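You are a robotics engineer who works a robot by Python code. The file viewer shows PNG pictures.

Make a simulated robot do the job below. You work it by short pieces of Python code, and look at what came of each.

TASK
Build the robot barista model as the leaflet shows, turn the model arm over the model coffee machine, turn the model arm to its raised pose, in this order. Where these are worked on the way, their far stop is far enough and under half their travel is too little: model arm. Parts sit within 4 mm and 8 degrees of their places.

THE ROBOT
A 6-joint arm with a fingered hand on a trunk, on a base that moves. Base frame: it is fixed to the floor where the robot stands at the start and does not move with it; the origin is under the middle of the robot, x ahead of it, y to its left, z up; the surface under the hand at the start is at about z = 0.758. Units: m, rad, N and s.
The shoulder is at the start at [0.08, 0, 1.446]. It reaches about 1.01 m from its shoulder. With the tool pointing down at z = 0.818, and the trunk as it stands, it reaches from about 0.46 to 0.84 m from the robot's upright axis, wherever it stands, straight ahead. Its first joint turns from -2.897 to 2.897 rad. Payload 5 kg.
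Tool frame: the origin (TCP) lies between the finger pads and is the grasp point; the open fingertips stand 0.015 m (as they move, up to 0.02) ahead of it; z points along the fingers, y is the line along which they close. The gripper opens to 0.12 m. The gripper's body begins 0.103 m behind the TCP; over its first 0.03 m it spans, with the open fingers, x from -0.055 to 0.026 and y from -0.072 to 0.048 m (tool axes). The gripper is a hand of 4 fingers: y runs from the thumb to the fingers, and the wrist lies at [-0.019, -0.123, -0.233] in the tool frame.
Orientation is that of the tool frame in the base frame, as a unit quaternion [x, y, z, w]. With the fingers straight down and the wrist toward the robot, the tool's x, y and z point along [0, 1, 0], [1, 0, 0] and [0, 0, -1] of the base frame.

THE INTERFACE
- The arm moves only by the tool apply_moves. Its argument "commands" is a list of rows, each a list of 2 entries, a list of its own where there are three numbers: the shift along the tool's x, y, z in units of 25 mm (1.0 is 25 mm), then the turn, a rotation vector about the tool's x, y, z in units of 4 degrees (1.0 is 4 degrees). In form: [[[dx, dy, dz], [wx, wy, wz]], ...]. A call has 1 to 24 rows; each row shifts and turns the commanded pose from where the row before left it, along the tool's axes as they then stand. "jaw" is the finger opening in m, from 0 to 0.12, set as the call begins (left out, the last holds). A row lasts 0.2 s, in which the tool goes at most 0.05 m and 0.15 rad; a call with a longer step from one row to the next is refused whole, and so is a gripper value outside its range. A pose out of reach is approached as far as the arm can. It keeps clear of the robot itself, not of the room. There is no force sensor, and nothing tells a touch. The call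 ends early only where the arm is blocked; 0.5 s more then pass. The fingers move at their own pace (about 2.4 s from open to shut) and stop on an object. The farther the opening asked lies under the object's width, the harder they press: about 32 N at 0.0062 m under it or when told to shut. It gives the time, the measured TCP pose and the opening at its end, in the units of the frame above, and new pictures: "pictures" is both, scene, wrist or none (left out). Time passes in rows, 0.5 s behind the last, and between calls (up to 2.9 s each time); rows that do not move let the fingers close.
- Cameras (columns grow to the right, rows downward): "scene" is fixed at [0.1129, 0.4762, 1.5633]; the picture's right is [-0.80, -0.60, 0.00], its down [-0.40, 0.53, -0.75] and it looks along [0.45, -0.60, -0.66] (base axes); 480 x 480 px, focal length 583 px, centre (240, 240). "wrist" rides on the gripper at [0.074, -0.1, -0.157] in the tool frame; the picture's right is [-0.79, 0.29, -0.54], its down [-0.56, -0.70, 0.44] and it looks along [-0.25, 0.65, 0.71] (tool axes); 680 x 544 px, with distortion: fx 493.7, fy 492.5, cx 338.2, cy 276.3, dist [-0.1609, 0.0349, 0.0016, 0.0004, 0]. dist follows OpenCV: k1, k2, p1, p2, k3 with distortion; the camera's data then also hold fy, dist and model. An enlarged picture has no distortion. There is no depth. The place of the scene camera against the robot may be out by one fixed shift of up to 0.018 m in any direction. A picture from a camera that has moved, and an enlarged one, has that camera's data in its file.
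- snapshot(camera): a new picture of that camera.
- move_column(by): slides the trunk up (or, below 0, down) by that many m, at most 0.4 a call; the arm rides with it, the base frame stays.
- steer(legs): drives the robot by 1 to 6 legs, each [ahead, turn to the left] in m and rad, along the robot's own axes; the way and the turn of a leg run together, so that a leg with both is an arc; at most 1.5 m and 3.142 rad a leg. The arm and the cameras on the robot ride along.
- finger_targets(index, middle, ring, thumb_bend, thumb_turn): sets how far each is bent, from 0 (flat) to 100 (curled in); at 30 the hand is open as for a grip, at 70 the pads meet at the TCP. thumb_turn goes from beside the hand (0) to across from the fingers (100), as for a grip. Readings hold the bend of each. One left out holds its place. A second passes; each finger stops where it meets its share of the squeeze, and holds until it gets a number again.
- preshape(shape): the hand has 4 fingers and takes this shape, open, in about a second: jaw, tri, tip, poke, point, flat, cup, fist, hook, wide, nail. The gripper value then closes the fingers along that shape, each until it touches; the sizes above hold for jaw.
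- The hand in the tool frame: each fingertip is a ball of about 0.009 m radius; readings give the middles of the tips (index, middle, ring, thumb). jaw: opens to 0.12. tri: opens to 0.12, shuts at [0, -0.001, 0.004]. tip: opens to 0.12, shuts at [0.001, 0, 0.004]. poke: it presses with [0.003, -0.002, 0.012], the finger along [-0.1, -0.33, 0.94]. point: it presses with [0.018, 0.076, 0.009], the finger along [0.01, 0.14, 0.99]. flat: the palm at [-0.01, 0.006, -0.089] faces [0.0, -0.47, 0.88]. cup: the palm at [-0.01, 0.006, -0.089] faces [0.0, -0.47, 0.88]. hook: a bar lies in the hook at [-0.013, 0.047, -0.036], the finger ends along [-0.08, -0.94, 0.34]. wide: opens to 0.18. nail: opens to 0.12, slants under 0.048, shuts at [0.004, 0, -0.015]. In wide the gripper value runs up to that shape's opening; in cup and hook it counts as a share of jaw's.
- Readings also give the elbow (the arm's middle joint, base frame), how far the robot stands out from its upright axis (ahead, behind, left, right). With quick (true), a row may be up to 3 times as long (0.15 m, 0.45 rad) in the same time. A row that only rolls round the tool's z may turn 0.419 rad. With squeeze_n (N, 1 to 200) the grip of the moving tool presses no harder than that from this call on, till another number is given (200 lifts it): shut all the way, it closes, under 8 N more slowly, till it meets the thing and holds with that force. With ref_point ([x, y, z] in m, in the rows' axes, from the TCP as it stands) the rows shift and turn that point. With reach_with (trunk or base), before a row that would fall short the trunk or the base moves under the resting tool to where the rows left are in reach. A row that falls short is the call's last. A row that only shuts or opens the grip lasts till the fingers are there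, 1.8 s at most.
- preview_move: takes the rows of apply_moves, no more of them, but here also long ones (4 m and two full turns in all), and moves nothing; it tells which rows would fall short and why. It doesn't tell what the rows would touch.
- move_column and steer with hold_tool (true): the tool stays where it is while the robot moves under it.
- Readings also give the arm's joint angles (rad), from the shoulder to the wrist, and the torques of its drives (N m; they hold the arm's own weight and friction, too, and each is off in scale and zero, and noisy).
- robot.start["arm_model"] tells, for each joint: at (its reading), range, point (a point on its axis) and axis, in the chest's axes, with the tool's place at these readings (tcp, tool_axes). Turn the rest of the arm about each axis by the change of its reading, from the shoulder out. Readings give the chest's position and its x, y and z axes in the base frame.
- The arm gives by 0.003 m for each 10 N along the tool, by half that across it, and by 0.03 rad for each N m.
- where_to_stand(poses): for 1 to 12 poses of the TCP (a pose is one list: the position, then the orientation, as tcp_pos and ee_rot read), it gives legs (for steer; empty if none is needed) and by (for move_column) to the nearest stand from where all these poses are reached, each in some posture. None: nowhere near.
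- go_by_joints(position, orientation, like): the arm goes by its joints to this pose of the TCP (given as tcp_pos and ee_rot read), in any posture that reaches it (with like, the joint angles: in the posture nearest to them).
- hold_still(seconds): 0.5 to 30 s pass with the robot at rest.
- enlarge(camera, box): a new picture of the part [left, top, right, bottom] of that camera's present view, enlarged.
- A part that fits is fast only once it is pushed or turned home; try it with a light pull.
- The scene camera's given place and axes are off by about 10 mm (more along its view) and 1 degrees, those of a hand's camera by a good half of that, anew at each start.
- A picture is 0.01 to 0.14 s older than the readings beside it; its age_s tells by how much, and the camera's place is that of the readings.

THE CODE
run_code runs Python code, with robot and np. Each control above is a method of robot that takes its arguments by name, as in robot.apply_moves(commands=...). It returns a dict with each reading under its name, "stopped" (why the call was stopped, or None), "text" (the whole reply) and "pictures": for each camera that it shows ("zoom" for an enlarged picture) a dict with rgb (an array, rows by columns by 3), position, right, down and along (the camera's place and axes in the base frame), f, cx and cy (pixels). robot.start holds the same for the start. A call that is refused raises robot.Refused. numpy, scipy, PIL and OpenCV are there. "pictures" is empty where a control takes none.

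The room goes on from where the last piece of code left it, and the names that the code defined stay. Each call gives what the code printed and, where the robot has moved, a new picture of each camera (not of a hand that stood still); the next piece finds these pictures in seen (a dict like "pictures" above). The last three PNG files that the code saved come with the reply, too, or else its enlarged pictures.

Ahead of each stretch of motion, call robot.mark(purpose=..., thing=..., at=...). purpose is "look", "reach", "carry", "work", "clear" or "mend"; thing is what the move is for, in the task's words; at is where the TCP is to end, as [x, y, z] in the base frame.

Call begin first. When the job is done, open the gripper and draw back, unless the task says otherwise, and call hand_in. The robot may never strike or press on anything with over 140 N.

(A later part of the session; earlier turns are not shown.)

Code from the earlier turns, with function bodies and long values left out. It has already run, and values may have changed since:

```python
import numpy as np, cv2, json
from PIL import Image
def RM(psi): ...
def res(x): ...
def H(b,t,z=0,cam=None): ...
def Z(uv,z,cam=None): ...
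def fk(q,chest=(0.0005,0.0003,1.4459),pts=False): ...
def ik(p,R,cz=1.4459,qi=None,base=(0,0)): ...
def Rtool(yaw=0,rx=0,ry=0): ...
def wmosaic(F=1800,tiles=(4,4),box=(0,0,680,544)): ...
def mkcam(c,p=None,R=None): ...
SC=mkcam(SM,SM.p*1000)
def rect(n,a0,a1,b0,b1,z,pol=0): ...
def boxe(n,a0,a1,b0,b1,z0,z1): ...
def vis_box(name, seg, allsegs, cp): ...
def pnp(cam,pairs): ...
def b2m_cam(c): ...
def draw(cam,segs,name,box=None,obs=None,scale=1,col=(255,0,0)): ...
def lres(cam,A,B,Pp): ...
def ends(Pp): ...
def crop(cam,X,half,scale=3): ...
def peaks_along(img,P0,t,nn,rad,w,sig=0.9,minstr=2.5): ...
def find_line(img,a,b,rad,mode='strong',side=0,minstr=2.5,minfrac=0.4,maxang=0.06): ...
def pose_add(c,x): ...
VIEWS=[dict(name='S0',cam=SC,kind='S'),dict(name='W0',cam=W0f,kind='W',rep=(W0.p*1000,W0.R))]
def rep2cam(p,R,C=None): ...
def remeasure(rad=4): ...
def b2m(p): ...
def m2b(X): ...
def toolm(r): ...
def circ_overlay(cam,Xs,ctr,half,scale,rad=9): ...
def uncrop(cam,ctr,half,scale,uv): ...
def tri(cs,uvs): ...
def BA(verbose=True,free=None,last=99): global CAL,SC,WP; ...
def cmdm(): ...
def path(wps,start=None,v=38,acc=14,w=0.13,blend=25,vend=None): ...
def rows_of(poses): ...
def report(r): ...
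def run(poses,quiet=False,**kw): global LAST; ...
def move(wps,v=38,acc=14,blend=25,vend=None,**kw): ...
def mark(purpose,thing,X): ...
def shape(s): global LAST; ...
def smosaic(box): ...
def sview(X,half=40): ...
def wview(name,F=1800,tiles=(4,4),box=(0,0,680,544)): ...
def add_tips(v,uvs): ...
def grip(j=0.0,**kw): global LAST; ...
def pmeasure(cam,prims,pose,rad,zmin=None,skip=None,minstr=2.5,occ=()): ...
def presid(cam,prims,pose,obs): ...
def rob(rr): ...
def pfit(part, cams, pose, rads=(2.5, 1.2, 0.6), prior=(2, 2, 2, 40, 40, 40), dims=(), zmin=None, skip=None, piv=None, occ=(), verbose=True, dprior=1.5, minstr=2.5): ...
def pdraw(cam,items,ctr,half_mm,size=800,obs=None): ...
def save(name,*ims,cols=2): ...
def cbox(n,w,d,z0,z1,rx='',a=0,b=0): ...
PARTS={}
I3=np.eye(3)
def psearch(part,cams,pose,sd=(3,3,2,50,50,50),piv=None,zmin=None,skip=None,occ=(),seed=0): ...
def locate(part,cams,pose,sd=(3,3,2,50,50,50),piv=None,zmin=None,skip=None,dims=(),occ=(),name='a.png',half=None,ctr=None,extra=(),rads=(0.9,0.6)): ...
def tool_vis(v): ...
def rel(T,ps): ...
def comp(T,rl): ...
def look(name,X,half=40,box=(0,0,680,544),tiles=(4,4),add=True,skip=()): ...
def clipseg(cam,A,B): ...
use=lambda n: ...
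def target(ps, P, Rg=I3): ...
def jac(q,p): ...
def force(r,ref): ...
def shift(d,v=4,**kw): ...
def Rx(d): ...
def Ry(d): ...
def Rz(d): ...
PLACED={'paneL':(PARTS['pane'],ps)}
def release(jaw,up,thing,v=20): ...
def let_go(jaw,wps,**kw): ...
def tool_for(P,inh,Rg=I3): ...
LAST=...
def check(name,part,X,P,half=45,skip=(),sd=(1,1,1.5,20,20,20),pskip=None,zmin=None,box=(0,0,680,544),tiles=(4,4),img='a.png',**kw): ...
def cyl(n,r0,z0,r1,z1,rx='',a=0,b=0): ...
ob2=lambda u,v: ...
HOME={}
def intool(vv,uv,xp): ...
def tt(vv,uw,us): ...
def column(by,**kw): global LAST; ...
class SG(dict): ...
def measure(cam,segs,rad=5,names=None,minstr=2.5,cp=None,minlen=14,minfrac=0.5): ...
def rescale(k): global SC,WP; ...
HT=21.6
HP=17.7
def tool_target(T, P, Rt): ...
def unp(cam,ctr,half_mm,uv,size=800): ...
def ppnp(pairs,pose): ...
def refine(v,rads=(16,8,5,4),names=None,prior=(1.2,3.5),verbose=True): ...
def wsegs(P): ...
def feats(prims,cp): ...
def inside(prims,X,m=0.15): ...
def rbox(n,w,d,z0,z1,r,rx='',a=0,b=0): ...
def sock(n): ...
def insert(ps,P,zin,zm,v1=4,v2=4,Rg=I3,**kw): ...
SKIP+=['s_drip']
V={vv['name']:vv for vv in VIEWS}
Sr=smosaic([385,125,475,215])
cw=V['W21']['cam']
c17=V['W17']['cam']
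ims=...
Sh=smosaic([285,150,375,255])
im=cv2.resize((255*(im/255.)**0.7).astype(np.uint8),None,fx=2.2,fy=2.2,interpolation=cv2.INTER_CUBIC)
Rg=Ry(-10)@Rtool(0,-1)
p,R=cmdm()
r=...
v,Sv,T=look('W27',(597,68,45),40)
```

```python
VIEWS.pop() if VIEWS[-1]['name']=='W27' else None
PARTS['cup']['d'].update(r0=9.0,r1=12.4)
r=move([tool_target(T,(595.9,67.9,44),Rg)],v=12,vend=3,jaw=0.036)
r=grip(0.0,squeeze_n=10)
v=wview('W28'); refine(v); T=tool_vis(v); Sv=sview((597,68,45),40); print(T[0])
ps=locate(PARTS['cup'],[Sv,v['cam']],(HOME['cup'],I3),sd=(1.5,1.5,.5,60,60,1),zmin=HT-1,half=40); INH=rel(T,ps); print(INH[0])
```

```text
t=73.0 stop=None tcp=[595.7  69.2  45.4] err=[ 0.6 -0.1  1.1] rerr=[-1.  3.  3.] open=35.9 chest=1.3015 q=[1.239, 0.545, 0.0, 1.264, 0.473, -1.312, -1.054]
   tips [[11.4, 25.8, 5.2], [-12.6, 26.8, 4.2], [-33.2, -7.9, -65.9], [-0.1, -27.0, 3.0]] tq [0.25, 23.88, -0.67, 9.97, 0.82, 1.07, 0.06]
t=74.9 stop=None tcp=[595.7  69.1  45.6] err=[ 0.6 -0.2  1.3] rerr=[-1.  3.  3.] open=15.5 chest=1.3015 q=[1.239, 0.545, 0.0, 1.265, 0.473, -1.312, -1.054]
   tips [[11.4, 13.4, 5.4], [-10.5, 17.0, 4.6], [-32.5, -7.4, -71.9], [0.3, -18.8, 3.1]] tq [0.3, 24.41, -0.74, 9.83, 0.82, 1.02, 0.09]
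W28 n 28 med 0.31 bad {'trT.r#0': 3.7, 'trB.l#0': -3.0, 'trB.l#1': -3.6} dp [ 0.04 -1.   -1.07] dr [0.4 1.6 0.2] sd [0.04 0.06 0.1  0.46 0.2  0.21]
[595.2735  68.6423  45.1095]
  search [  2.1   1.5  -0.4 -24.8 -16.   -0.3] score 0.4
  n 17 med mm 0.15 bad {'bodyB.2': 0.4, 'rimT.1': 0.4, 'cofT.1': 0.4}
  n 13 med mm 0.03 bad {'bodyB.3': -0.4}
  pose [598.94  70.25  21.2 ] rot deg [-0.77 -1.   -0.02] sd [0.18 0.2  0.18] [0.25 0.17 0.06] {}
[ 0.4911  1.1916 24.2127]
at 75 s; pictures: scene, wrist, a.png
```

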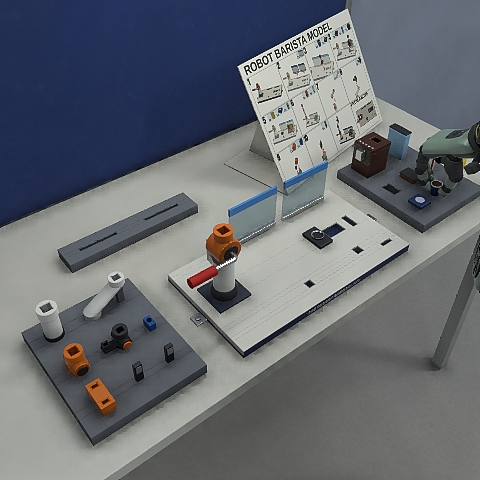

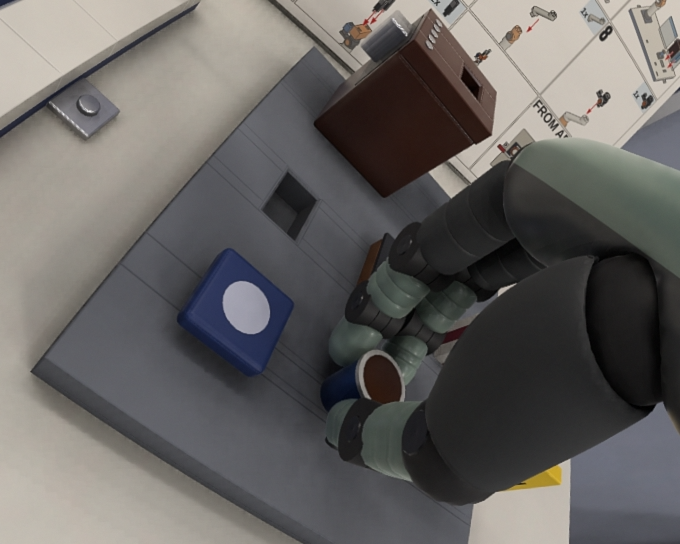

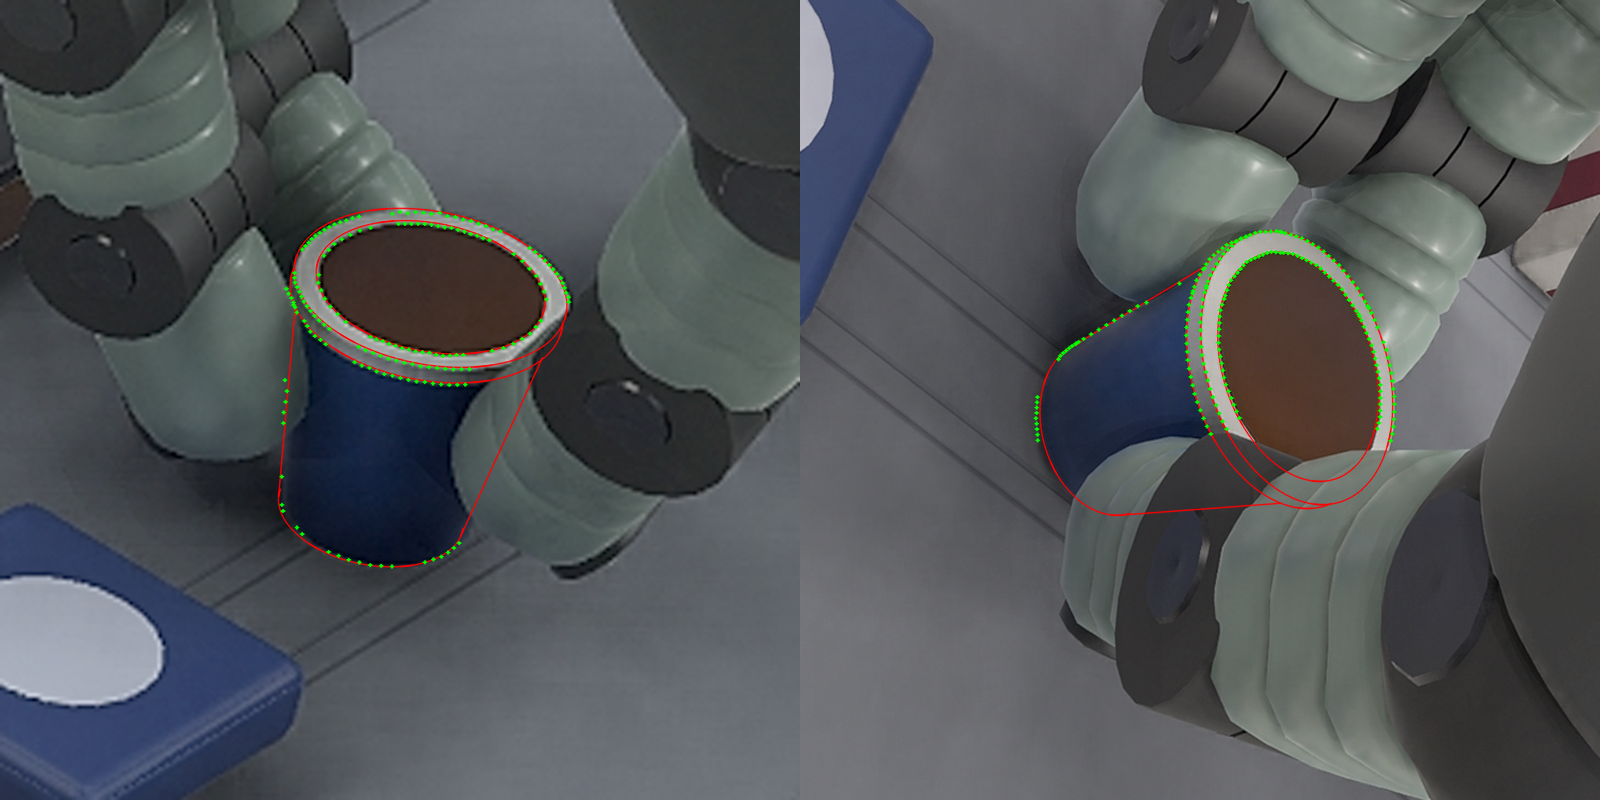

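```python
CUP=np.array([292.75,125.2,17.85+8.75])
def carry(thing,ps,inh,P,hover,zc,up=25,off=(-0.5,0.4,-0.6),v=36,via=None,Rg=I3,blend=30,vup=14):
    pt,Rt=tool_for(np.array(P,float)+[0,0,hover],inh,Rg); pt=pt+off; p,R=cmdm(); mark('carry',thing,pt-[0,0,hover])
    wps=[(p+[0,0,up],R,vup)]
    if zc>p[2]+up+15: wps+=[(np.r_[p[:2]+0.12*(pt-p)[:2],zc],R)]
    wps+=list(via or [])+[((pt[0],pt[1],zc),Rt),(pt,Rt,16)]
    return move(wps,v=v,blend=blend)
r=carry('cup',ps,INH,CUP,8,88,up=38)
v,Sv,T=look('W29',(293,125,40),40,add=False)
ps=locate(PARTS['cup'],[Sv,v['cam']],comp(T,INH),sd=(1.5,1.5,1,60,60,1),half=40,extra=[PLACED['drip']]); INH=rel(T,ps); print(INH[0])
```

```text
t=78.0 stop=None tcp=[289.2 123.9  57.5] err=[ 0.2  0.2 -0.5] rerr=[-2.  2.  0.] open=14.0 chest=1.3015 q=[0.712, 0.148, 0.0, 1.906, 0.178, -1.388, -0.489]
   tips [[11.4, 13.4, 5.4], [-11.4, 16.0, 3.6], [-33.1, -4.7, -77.8], [1.3, -17.9, 2.7]] tq [0.91, 15.24, -0.62, 9.36, 0.36, 1.36, 0.06]
W29 n 29 med 0.63 bad {'plateT.b#3': -3.2, 'trB.l#2': 2.4, 's_tank.f': 2.2, 's_pad.f': -2.1, 's_pad.l': -2.7, 'qL.f#0': -1.8} dp [-0.04  0.03  1.14] dr [-0.2  0.5  1.7] sd [0.05 0.05 0.06 0.26 0.16 0.2 ]
  tool vis [288.91 123.89  58.94] vs cmd [-0.09  0.22  0.99] [-1.9  3.   0.7]
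  search [-0.6 -0.7  0.7  5.1 -4.8 -0. ] score 0.25
  n 14 med mm 0.5 bad {'bodyB.2': 0.5, 'bodyB.3': 0.8, 'bodyB.4': 0.6, 'rimT.0': -0.5, 'rimT.1': -0.4, 'rimB.2': 0.4, 'rimB.3': 0.7, 'rimT.3': 0.6, 'cofT.0': -0.6, 'cofT.1': -0.5, 'cofT.3': 0.8}
  n 14 med mm 0.07 bad {}
  pose [291.31 125.08  35.85] rot deg [ 0.61 -0.11  0.04] sd [0.21 0.23 0.28] [0.23 0.15 0.06] {}
[ 1.1264  0.5278 23.208 ]
at 78 s; pictures: scene, wrist, a.png
```

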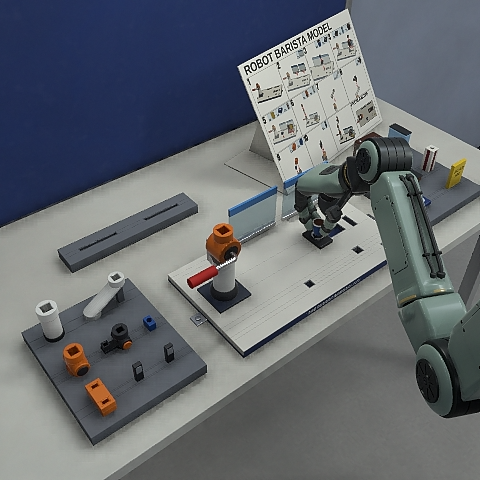

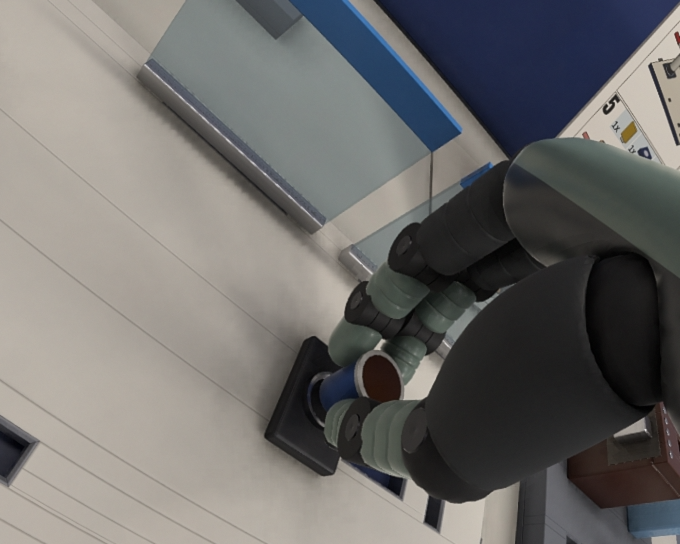

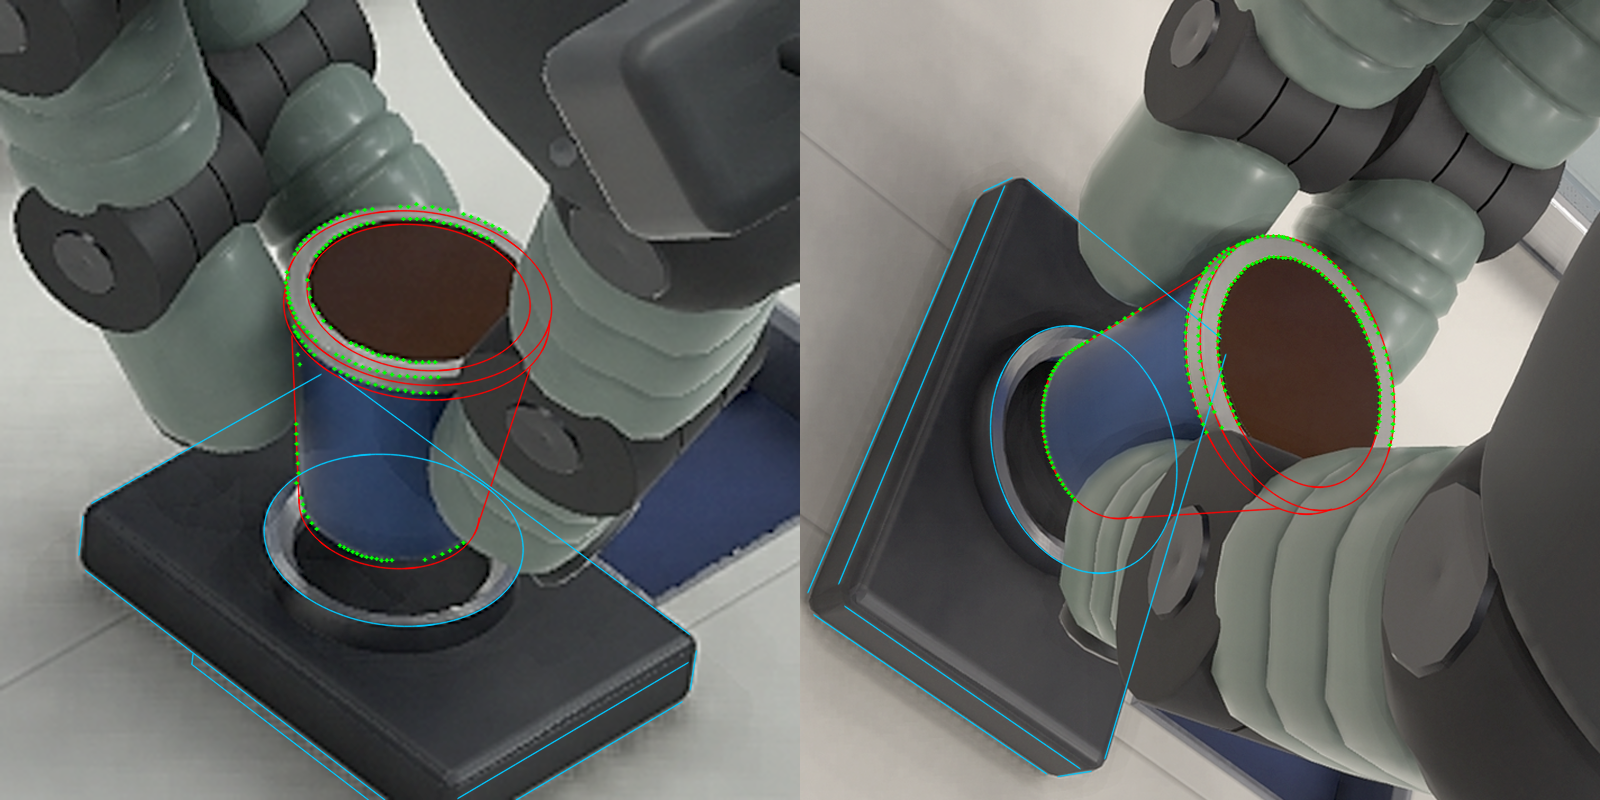

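```python
ps=(ps[0]+[0.2,0.2,0.3],ps[1]); ref=LAST; mark('work','cup',target(ps,CUP)[0])
r=insert(ps,CUP,-8,6,squeeze_n=22); print(force(r,ref))
ps,T,v,Sv=check('W30',PARTS['cup'],(293,125,40),(CUP,I3),half=40,sd=(1,1,1.5,50,50,1),zmin=CUP[2]+4,extra=[PLACED['drip']]); print(rel(T,ps)[0])
```

```text
t=79.2 stop=None tcp=[289.9 124.2  48.4] err=[-0.4  0.4  8. ] rerr=[ 7. -1. -2.] open=13.4 chest=1.3011 q=[0.712, 0.145, 0.0, 1.88, 0.175, -1.36, -0.494]
   tips [[10.0, 13.6, 4.9], [-12.2, 16.6, 4.0], [-33.1, -4.7, -77.8], [0.2, -16.6, 2.2]] tq [-0.64, 9.27, -0.4, 3.77, -0.02, -0.01, 0.0]
[ 0.1119 -1.131  12.7733]
W30 n 27 med 0.61 bad {'plateT.b#5': -2.4, 'trB.l#1': 2.3, 'trB.l#2': 2.3, 's_tank.f': 2.3, 's_pad.l': -2.5} dp [-0.63 -0.02  0.74] dr [-1.2 -0.4 -0.1] sd [0.06 0.05 0.07 0.27 0.24 0.17]
  tool vis [290.24 123.62  48.18] vs cmd [-0.04 -0.19  7.77] [ 4.4 -2.   0.8]
  search [ 0.4 -0.6 -0.2 -5.  -4.1  0. ] score 0.36
  n 12 med mm 0.07 bad {}
  n 11 med mm 0.03 bad {}
  pose [293.05 124.87  26.41] rot deg [ 0.26 -0.05 -0.  ] sd [0.36 0.43 0.41] [0.3  0.21 0.06] {}
[ 0.5893  0.7053 21.9746]
at 79 s; pictures: scene, wrist, a.png
```

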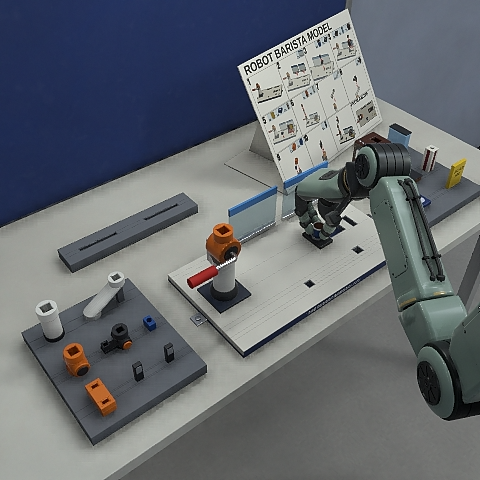

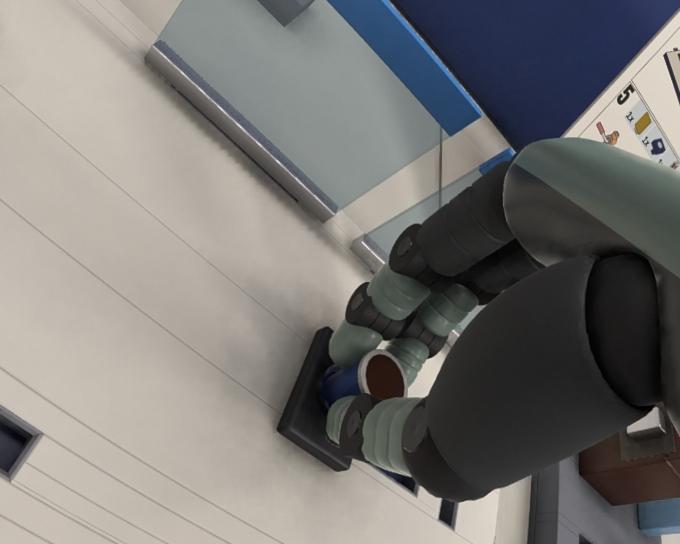

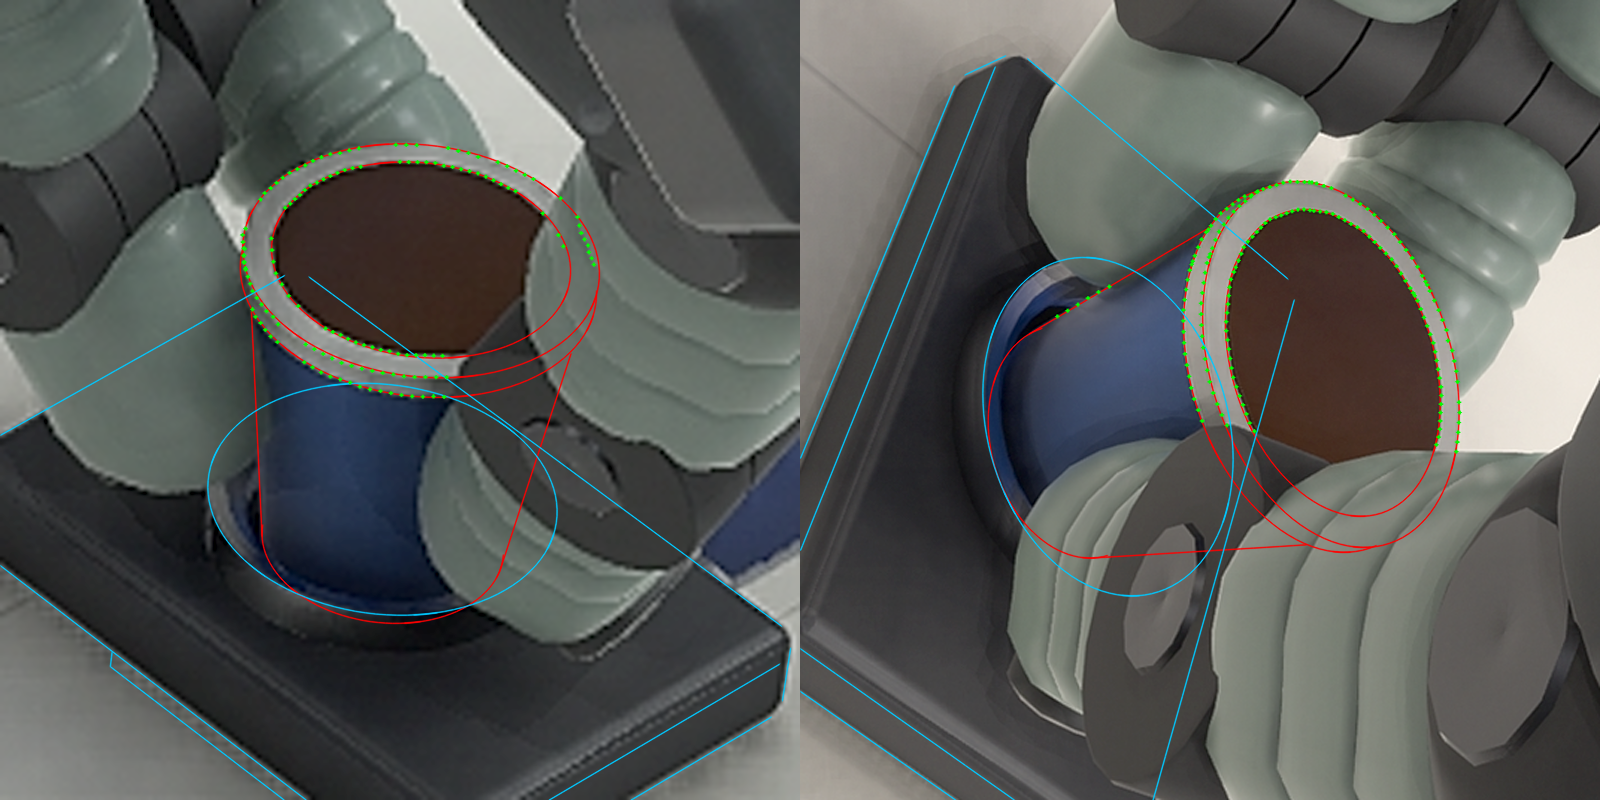

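```python
ps0=ps
r=shift((0,0,11.5),v=6); print(force(r,ref))
ps,T,v,Sv=check('W31',PARTS['cup'],(293,125,40),ps0,half=40,sd=(1,1,2,50,50,1),zmin=CUP[2]+4,extra=[PLACED['drip']]); print(rel(T,ps)[0])
pd_=locate(PARTS['drip'],[Sv,v['cam']],PLACED['drip'][1],sd=(1,1,2,30,30,20),zmin=HP,name=None)
```

```text
t=80.1 stop=None tcp=[289.4 123.7  53.5] err=[-0.9 -0.1  1.6] rerr=[-1.  2.  0.] open=13.2 chest=1.301 q=[0.712, 0.152, 0.0, 1.89, 0.173, -1.384, -0.49]
   tips [[10.0, 13.6, 4.9], [-12.2, 16.6, 4.0], [-33.1, -4.7, -77.8], [0.2, -16.6, 2.2]] tq [-0.42, 16.09, -0.83, 9.8, 0.24, 1.31, 0.09]
[-0.0977  0.9758 -1.2699]
W31 n 27 med 0.51 bad {'plateT.b#4': -2.3, 'trT.l#2': -3.0, 's_tank.f': 1.8, 's_pad.f': -2.7, 's_pad.r': -3.0, 'wall1.x': -3.6} dp [-0.18  0.81 -3.24] dr [ 4.8 -0.3 -1. ] sd [0.04 0.05 0.06 0.3  0.15 0.17]
  tool vis [289.74 123.5   51.38] vs cmd [-0.54 -0.31 -0.53] [ 0.2 -2.1  1. ]
  search [ -0.1  -0.3   2.9 -16.   -6.6   0.3] score 0.29
  n 13 med mm 0.27 bad {'cofT.0': -0.4, 'cofT.3': 0.4, 'cofT.4': 0.6}
  n 11 med mm 0.03 bad {}
  pose [292.08 123.86  30.03] rot deg [-0.55 -0.24  0.02] sd [0.37 0.43 0.42] [0.3  0.2  0.06] {}
[ 0.9988 -0.0835 21.462 ]
  search [ 0.1  0.1 -0.1 -3.4  5.1  1.8] score 0.34
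  n 7 med mm 0.05 bad {'bodyT.f': 0.5}
  n 8 med mm 0.05 bad {}
  pose [292.96 125.42  17.68] rot deg [-0.12  0.02 -0.01] sd [0.17 0.17 0.28] [0.37 0.36 0.23] {}
at 80 s; pictures: scene, wrist, a.png
```

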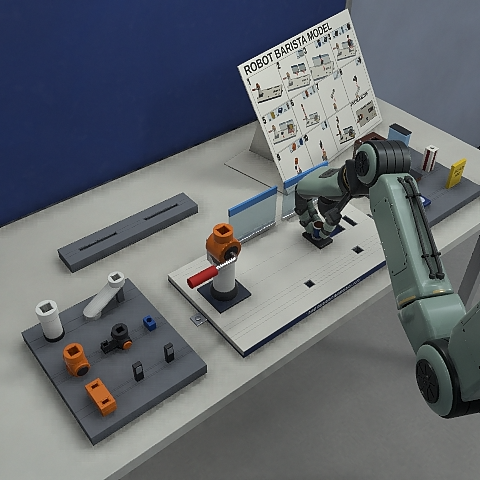

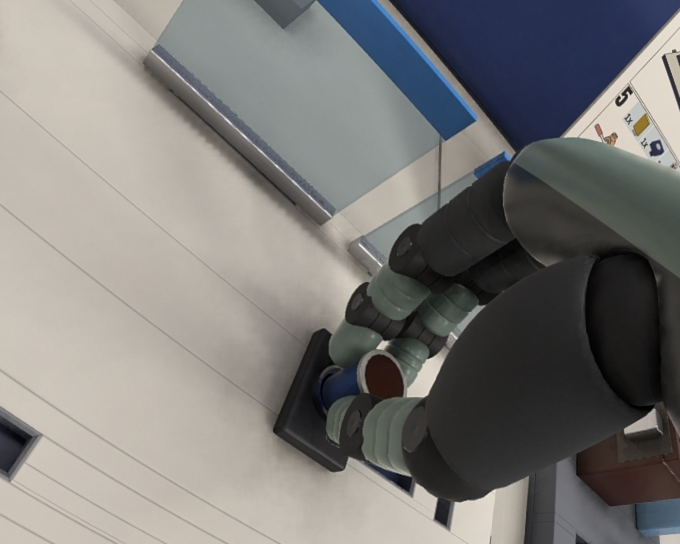

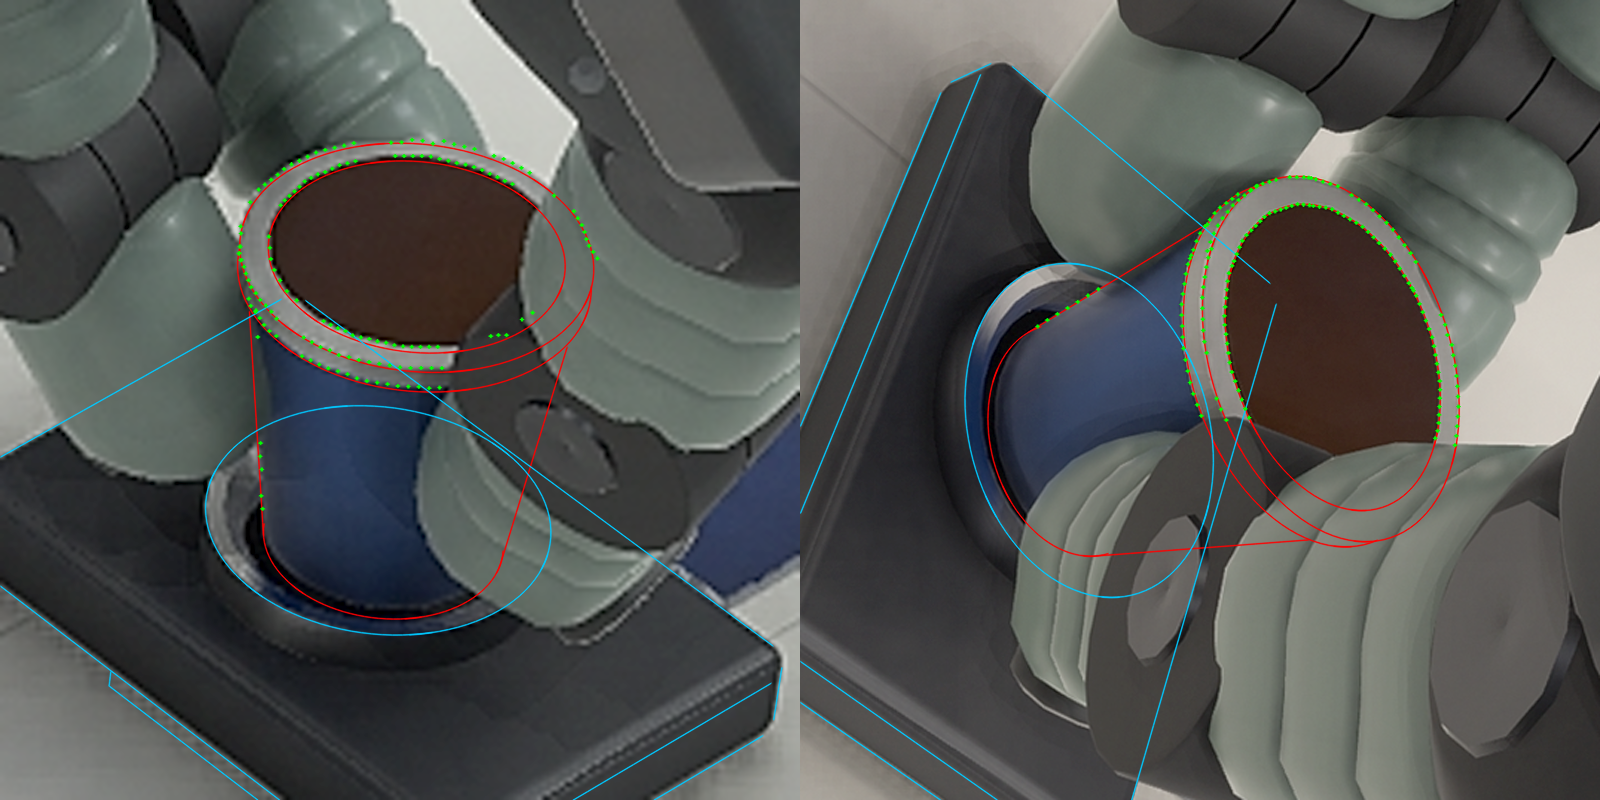

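```python
mark('mend','cup',cmdm()[0]+[0,0,-4]); p,R=cmdm()
r=move([(p+[0.6,0.6,4],R,5)],vend=2)
r=move([(p+[0.6,0.6,-18],R,4)],vend=2,squeeze_n=28); print(force(r,ref))
ps,T,v,Sv=check('W32',PARTS['cup'],(293,125,40),(CUP,I3),half=40,sd=(1,1,1.5,50,50,1),zmin=CUP[2]+4,extra=[PLACED['drip']],img='b.png'); print(rel(T,ps)[0])
ps0=ps; d=T[0][2]-cmdm()[0][2]
r=shift((0,0,d+2.2),v=6); print(force(r,ref))
ps,T,v,Sv=check('W33',PARTS['cup'],(293,125,40),ps0,half=40,sd=(1,1,2,50,50,1),zmin=CUP[2]+4,extra=[PLACED['drip']]); print(rel(T,ps)[0])
```

```text
t=80.7 stop=None tcp=[290.2 125.1  57.2] err=[-0.7  0.7  1.3] rerr=[-3. -1.  2.] open=13.2 chest=1.3011 q=[0.71, 0.157, 0.0, 1.895, 0.171, -1.395, -0.489]
   tips [[10.0, 13.6, 4.9], [-12.2, 16.6, 4.0], [-33.1, -4.7, -77.8], [0.2, -16.6, 2.2]] tq [0.51, 15.97, -0.74, 10.07, 0.32, 1.37, -0.07]
t=82.1 stop=None tcp=[290.  124.8  48.7] err=[-0.8  0.4 14.8] rerr=[ 9. -3. -2.] open=12.2 chest=1.3012 q=[0.71, 0.145, 0.0, 1.871, 0.175, -1.349, -0.494]
   tips [[11.9, 11.5, 5.5], [-10.8, 15.7, 4.2], [-33.1, -4.7, -77.8], [0.1, -15.7, 3.3]] tq [-0.59, 6.28, -0.12, 0.78, -0.36, -0.64, 0.0]
[-0.4317 -1.9539 19.5981]
W32 n 27 med 0.57 bad {'plateT.b#5': -2.5, 'rkT.f': 2.3, 'rkB.f': 3.0, 'trB.l#1': 3.1, 'trB.l#2': 2.8, 's_tank.f': 2.4, 's_pad.l': -1.8, 'qL.f#0': -1.5} dp [-0.21  0.51 -0.66] dr [-1.8  0.7 -0. ] sd [0.05 0.05 0.07 0.32 0.22 0.17]
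  tool vis [290.3  124.9   47.57] vs cmd [-0.58  0.49 13.66] [ 8.2 -3.   0.1]
  search [-0.   0.5 -0.  -1.5  0.8  0.3] score 0.34
  n 12 med mm 0.09 bad {}
  n 10 med mm 0.04 bad {}
  pose [292.92 125.76  26.58] rot deg [-0.04 -0.24  0.01] sd [0.44 0.43 0.43] [0.37 0.32 0.06] {}
[ 0.6799  0.259  21.1603]
t=83.2 stop=None tcp=[291.2 123.5  52.1] err=[ 0.3 -0.9  2.3] rerr=[-3.  1.  0.] open=11.6 chest=1.3014 q=[0.714, 0.152, 0.0, 1.887, 0.175, -1.382, -0.494]
   tips [[12.0, 11.7, 5.1], [-10.8, 15.7, 4.2], [-33.1, -4.7, -77.8], [0.1, -15.7, 3.3]] tq [0.04, 15.94, -0.29, 9.73, 0.16, 1.24, 0.14]
[-0.2019  1.3481 -1.235 ]
W33 n 26 med 0.7 bad {'plateT.b#4': -2.4, 'trB.l#1': 1.8, 'trB.l#2': 1.8, 's_tank.f': 1.7, 's_pad.f': -2.2, 's_pad.l': -2.4, 'qL.f#0': -1.5} dp [-0.03 -0.27 -1.75] dr [ 0.6  1.  -0.5] sd [0.06 0.05 0.08 0.33 0.26 0.17]
  tool vis [290.99 123.53  51.08] vs cmd [ 0.11 -0.89  1.31] [-1.5 -0.1  1.4]
  search [ 1.3 -0.4  2.2 -4.4 -9.1 -0.3] score 0.32
  n 13 med mm 0.1 bad {'cofT.4': 0.5}
  n 12 med mm 0.04 bad {}
  pose [294.29 125.34  28.8 ] rot deg [-0.51 -0.84 -0.  ] sd [0.34 0.4  0.38] [0.3  0.2  0.06] {}
[ 0.1361  1.3941 22.5468]
at 83 s; pictures: scene, wrist, b.png, a.png
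```

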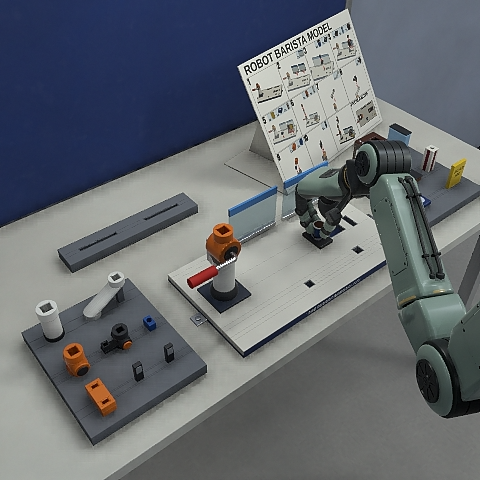

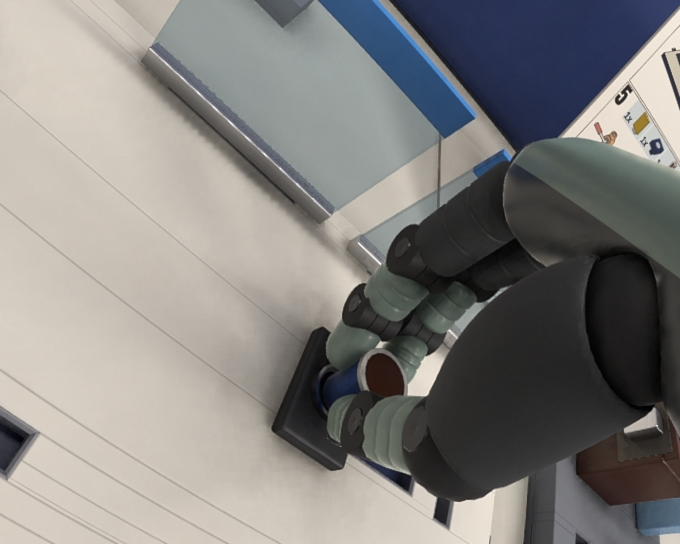

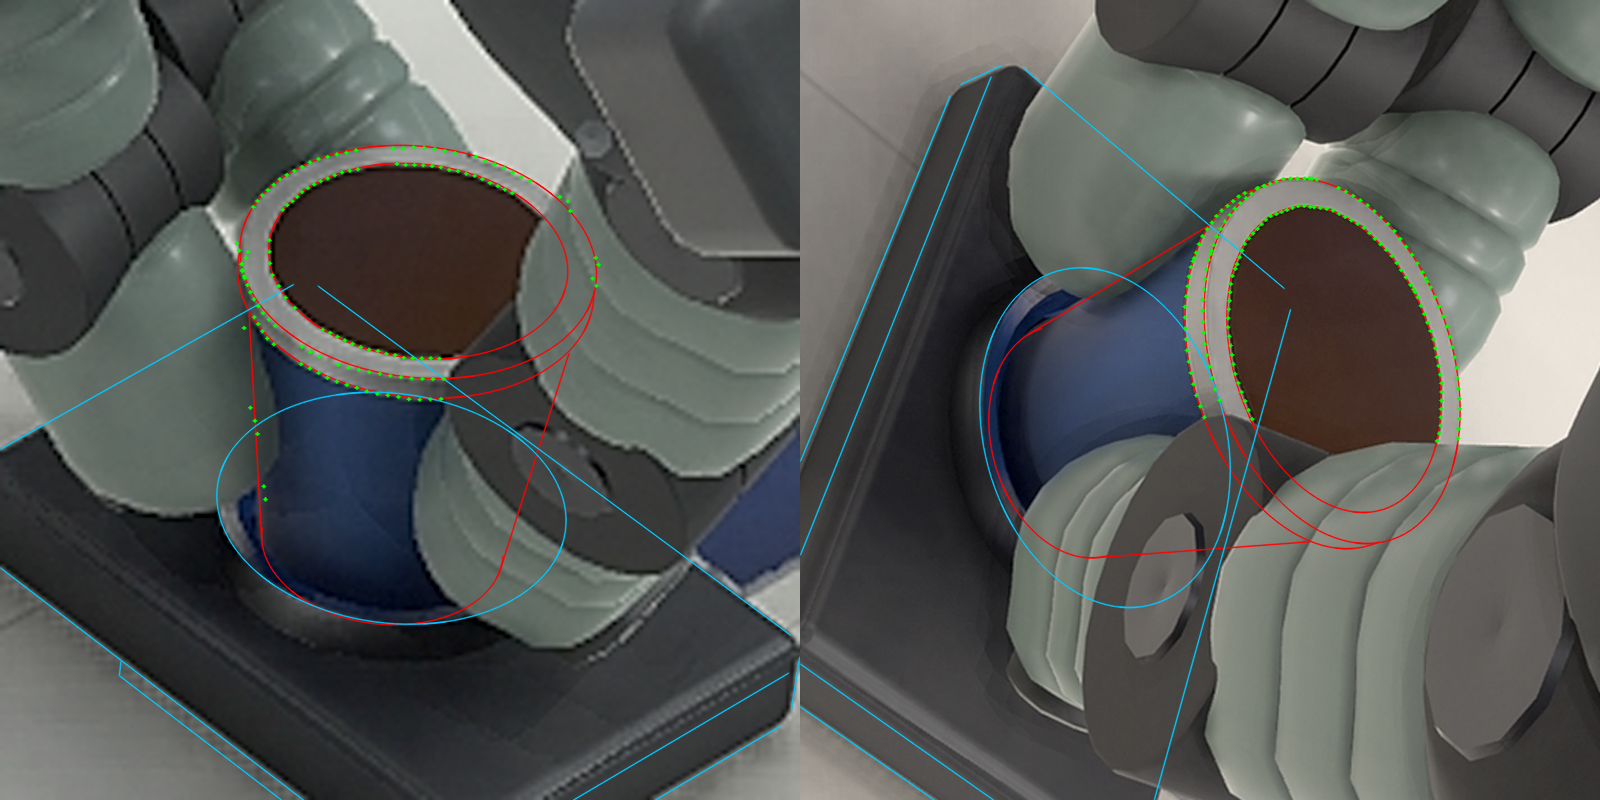

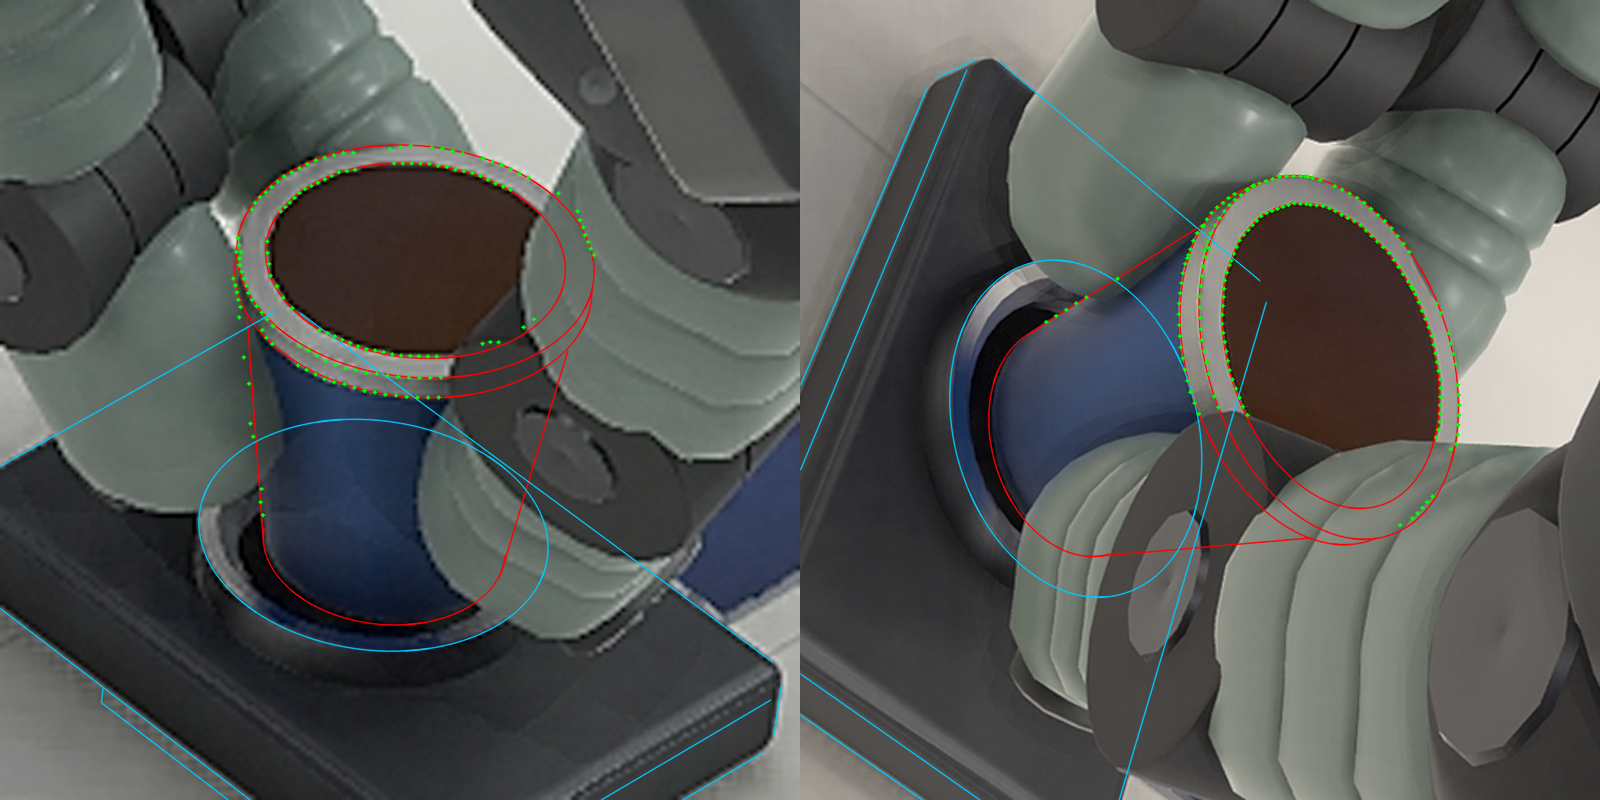

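```python
def imshift(A,B,X,half_mm=8):
    out=[]
    for x in X:
        uv=A.proj(x); k=A.f/np.linalg.norm(np.array(x)-A.p); h=int(half_mm*k); l,t=int(uv[0]-h),int(uv[1]-h)
        a=cv2.GaussianBlur(A.img[t:t+2*h,l:l+2*h].mean(2).astype(np.float32),(0,0),1); b=cv2.GaussianBlur(B.img[t:t+2*h,l:l+2*h].mean(2).astype(np.float32),(0,0),1)
        try: cc,Wm=cv2.findTransformECC(a,b,np.eye(2,3,dtype=np.float32),cv2.MOTION_TRANSLATION); out.append((np.round(Wm[:,2]/k,2).tolist(),round(cc,3)))
        except Exception as e: out.append(None)
    return out
SvA=Sv; mark('work','drip tray',cmdm()[0]+[2,-1,-2])
r=move([target(ps,CUP+[0,0,0.5]),(target(ps,CUP+[2.6,-2.0,0.5])[0],None)],v=3,blend=0.5,vend=2,squeeze_n=14); print(force(r,ref))
SvB=sview((293,125,40),40)
cor=[(275,152,22),(275,98,22),(311,98,22)]
print(imshift(SvA,SvB,cor))
```

```text
t=84.0 stop=None tcp=[291.5 122.6  50.3] err=[-0.7  0.6  2.2] rerr=[-0.  3. -0.] open=12.7 chest=1.3015 q=[0.726, 0.145, 0.0, 1.885, 0.197, -1.37, -0.497]
   tips [[12.0, 11.7, 5.1], [-12.4, 16.6, 3.6], [-33.1, -4.7, -77.8], [0.1, -15.7, 3.3]] tq [1.16, 15.1, -0.58, 9.49, -0.39, 1.18, -0.15]
[-2.2732  2.2581 -0.4053]
[([0.06, -0.05], 0.996), ([0.04, 0.0], 0.999), ([0.0, 0.01], 0.999)]
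at 84 s; pictures: scene, wrist, 775_zoom.png
```

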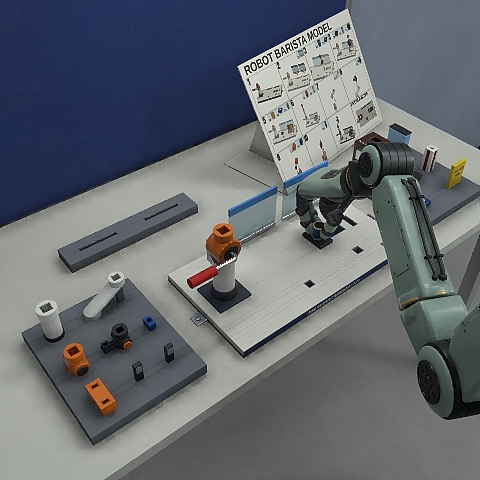

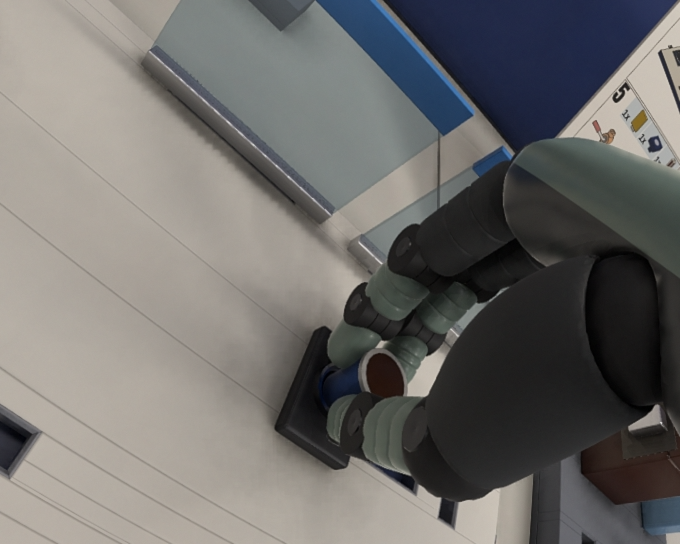

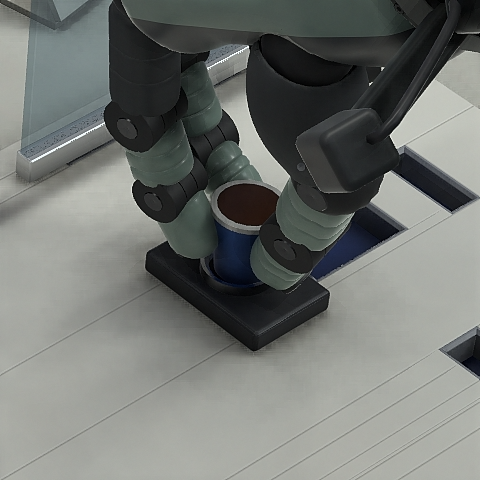

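```python
mark('carry','cup',cmdm()[0]+[-2.4,1.8,-2])
r=shift((-2.2,1.8,-2.2),v=3,squeeze_n=8)
Rg=Ry(-10)@Rtool(0,-1); p,R=cmdm()
mark('reach','coffee machine',(553,225.5,84))
r=run([(p,R)]+path([(p+[0,0,45],R,20)],vend=14),jaw=0.04)
r=move([((400,150,150),Rg),((549,226.5,150),Rg),((552,226.5,122),Rg,16)],blend=35,jaw=0.072)
v,Sv,T=look('W34',(554,225,70),45,add=False)
ps=locate(PARTS['mach'],[Sv,v['cam']],(HOME['mach'],I3),sd=(1,1,.3,5,5,5),zmin=HT)
print([(T[0]+T[1]@np.array(t)*1000).round(1) for t in r['fingertips']])
Sc=sview((293,125,40),40); pc_=locate(PARTS['cup'],[Sc],(CUP,I3),sd=(1.5,1.5,.2,30,30,1),zmin=CUP[2]+4,name='b.png',extra=[PLACED['drip']])
```

```text
t=84.9 stop=None tcp=[289.9 122.7  47.7] err=[-0.2 -1.2  1.8] rerr=[2. 1. 0.] open=13.8 chest=1.3016 q=[0.721, 0.143, 0.0, 1.883, 0.192, -1.363, -0.494]
   tips [[12.0, 11.7, 5.1], [-12.4, 16.6, 3.6], [-33.1, -4.7, -77.8], [0.1, -17.1, 3.2]] tq [0.09, 13.62, -0.17, 8.46, 0.23, 0.67, -0.01]
t=87.2 stop=None tcp=[289.9 125.   92.2] err=[-0.2  1.1  1.3] rerr=[2. 1. 0.] open=40.4 chest=1.3015 q=[0.719, 0.188, 0.0, 1.958, 0.188, -1.484, -0.469]
   tips [[11.9, 28.3, 5.3], [-10.5, 28.5, 3.6], [-33.6, -9.2, -65.8], [-0.1, -29.6, 3.2]] tq [0.25, 16.53, -0.64, 9.51, 0.35, 1.3, 0.08]
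t=90.0 stop=None tcp=[552.5 226.8 123.2] err=[0.5 0.3 1.2] rerr=[5. 5. 2.] open=69.4 chest=1.3015 q=[1.0, 0.782, 0.0, 1.059, 0.349, -1.25, -0.817]
   tips [[10.7, 44.5, 4.9], [-10.7, 44.7, 3.6], [-33.6, -9.2, -65.8], [0.0, -45.9, 2.8]] tq [0.81, 28.44, -1.06, 10.09, 0.71, 1.26, -0.01]
W34 n 14 med 0.28 bad {'plateT.b': 2.1} dp [-0.9  -0.26 -0.75] dr [ 1.9  0.7 -0.8] sd [0.13 0.25 0.18 0.74 0.61 0.4 ]
  tool vis [551.11 226.09 122.03] vs cmd [-0.89 -0.41  0.03] [3.  2.9 2.9]
  search [-0.3  0.3 -0.1  3.9 -1.7  3.2] score 0.3
  n 14 med mm 0.19 bad {'bodyB.f': 0.5, 'bodyB.l': 0.8, 'bodyV.bl': -0.8, 'topT.r': -0.4, 'topV.fl': 0.4}
  n 13 med mm 0.07 bad {'sockT.f': 0.4}
  pose [553.5  225.77  21.38] rot deg [0.21 0.19 0.02] sd [0.1  0.08 0.11] [0.06 0.08 0.07] {}
[array([541.1, 270.7, 116.3]), array([562. , 270.9, 121.2]), array([573. , 215.6, 192.4]), array([551.9, 180.3, 118.3])]
  search [ 0.1 -0.9 -0.  -7.9  7.7 -0. ] score 0.54
  n 18 med mm 0.08 bad {}
  pose [292.84 124.34  26.58] rot deg [-0.34  0.47  0.  ] sd [0.28 0.26 0.2 ] [0.41 0.41 0.06] {}
at 90 s; pictures: scene, wrist, a.png, b.png
```

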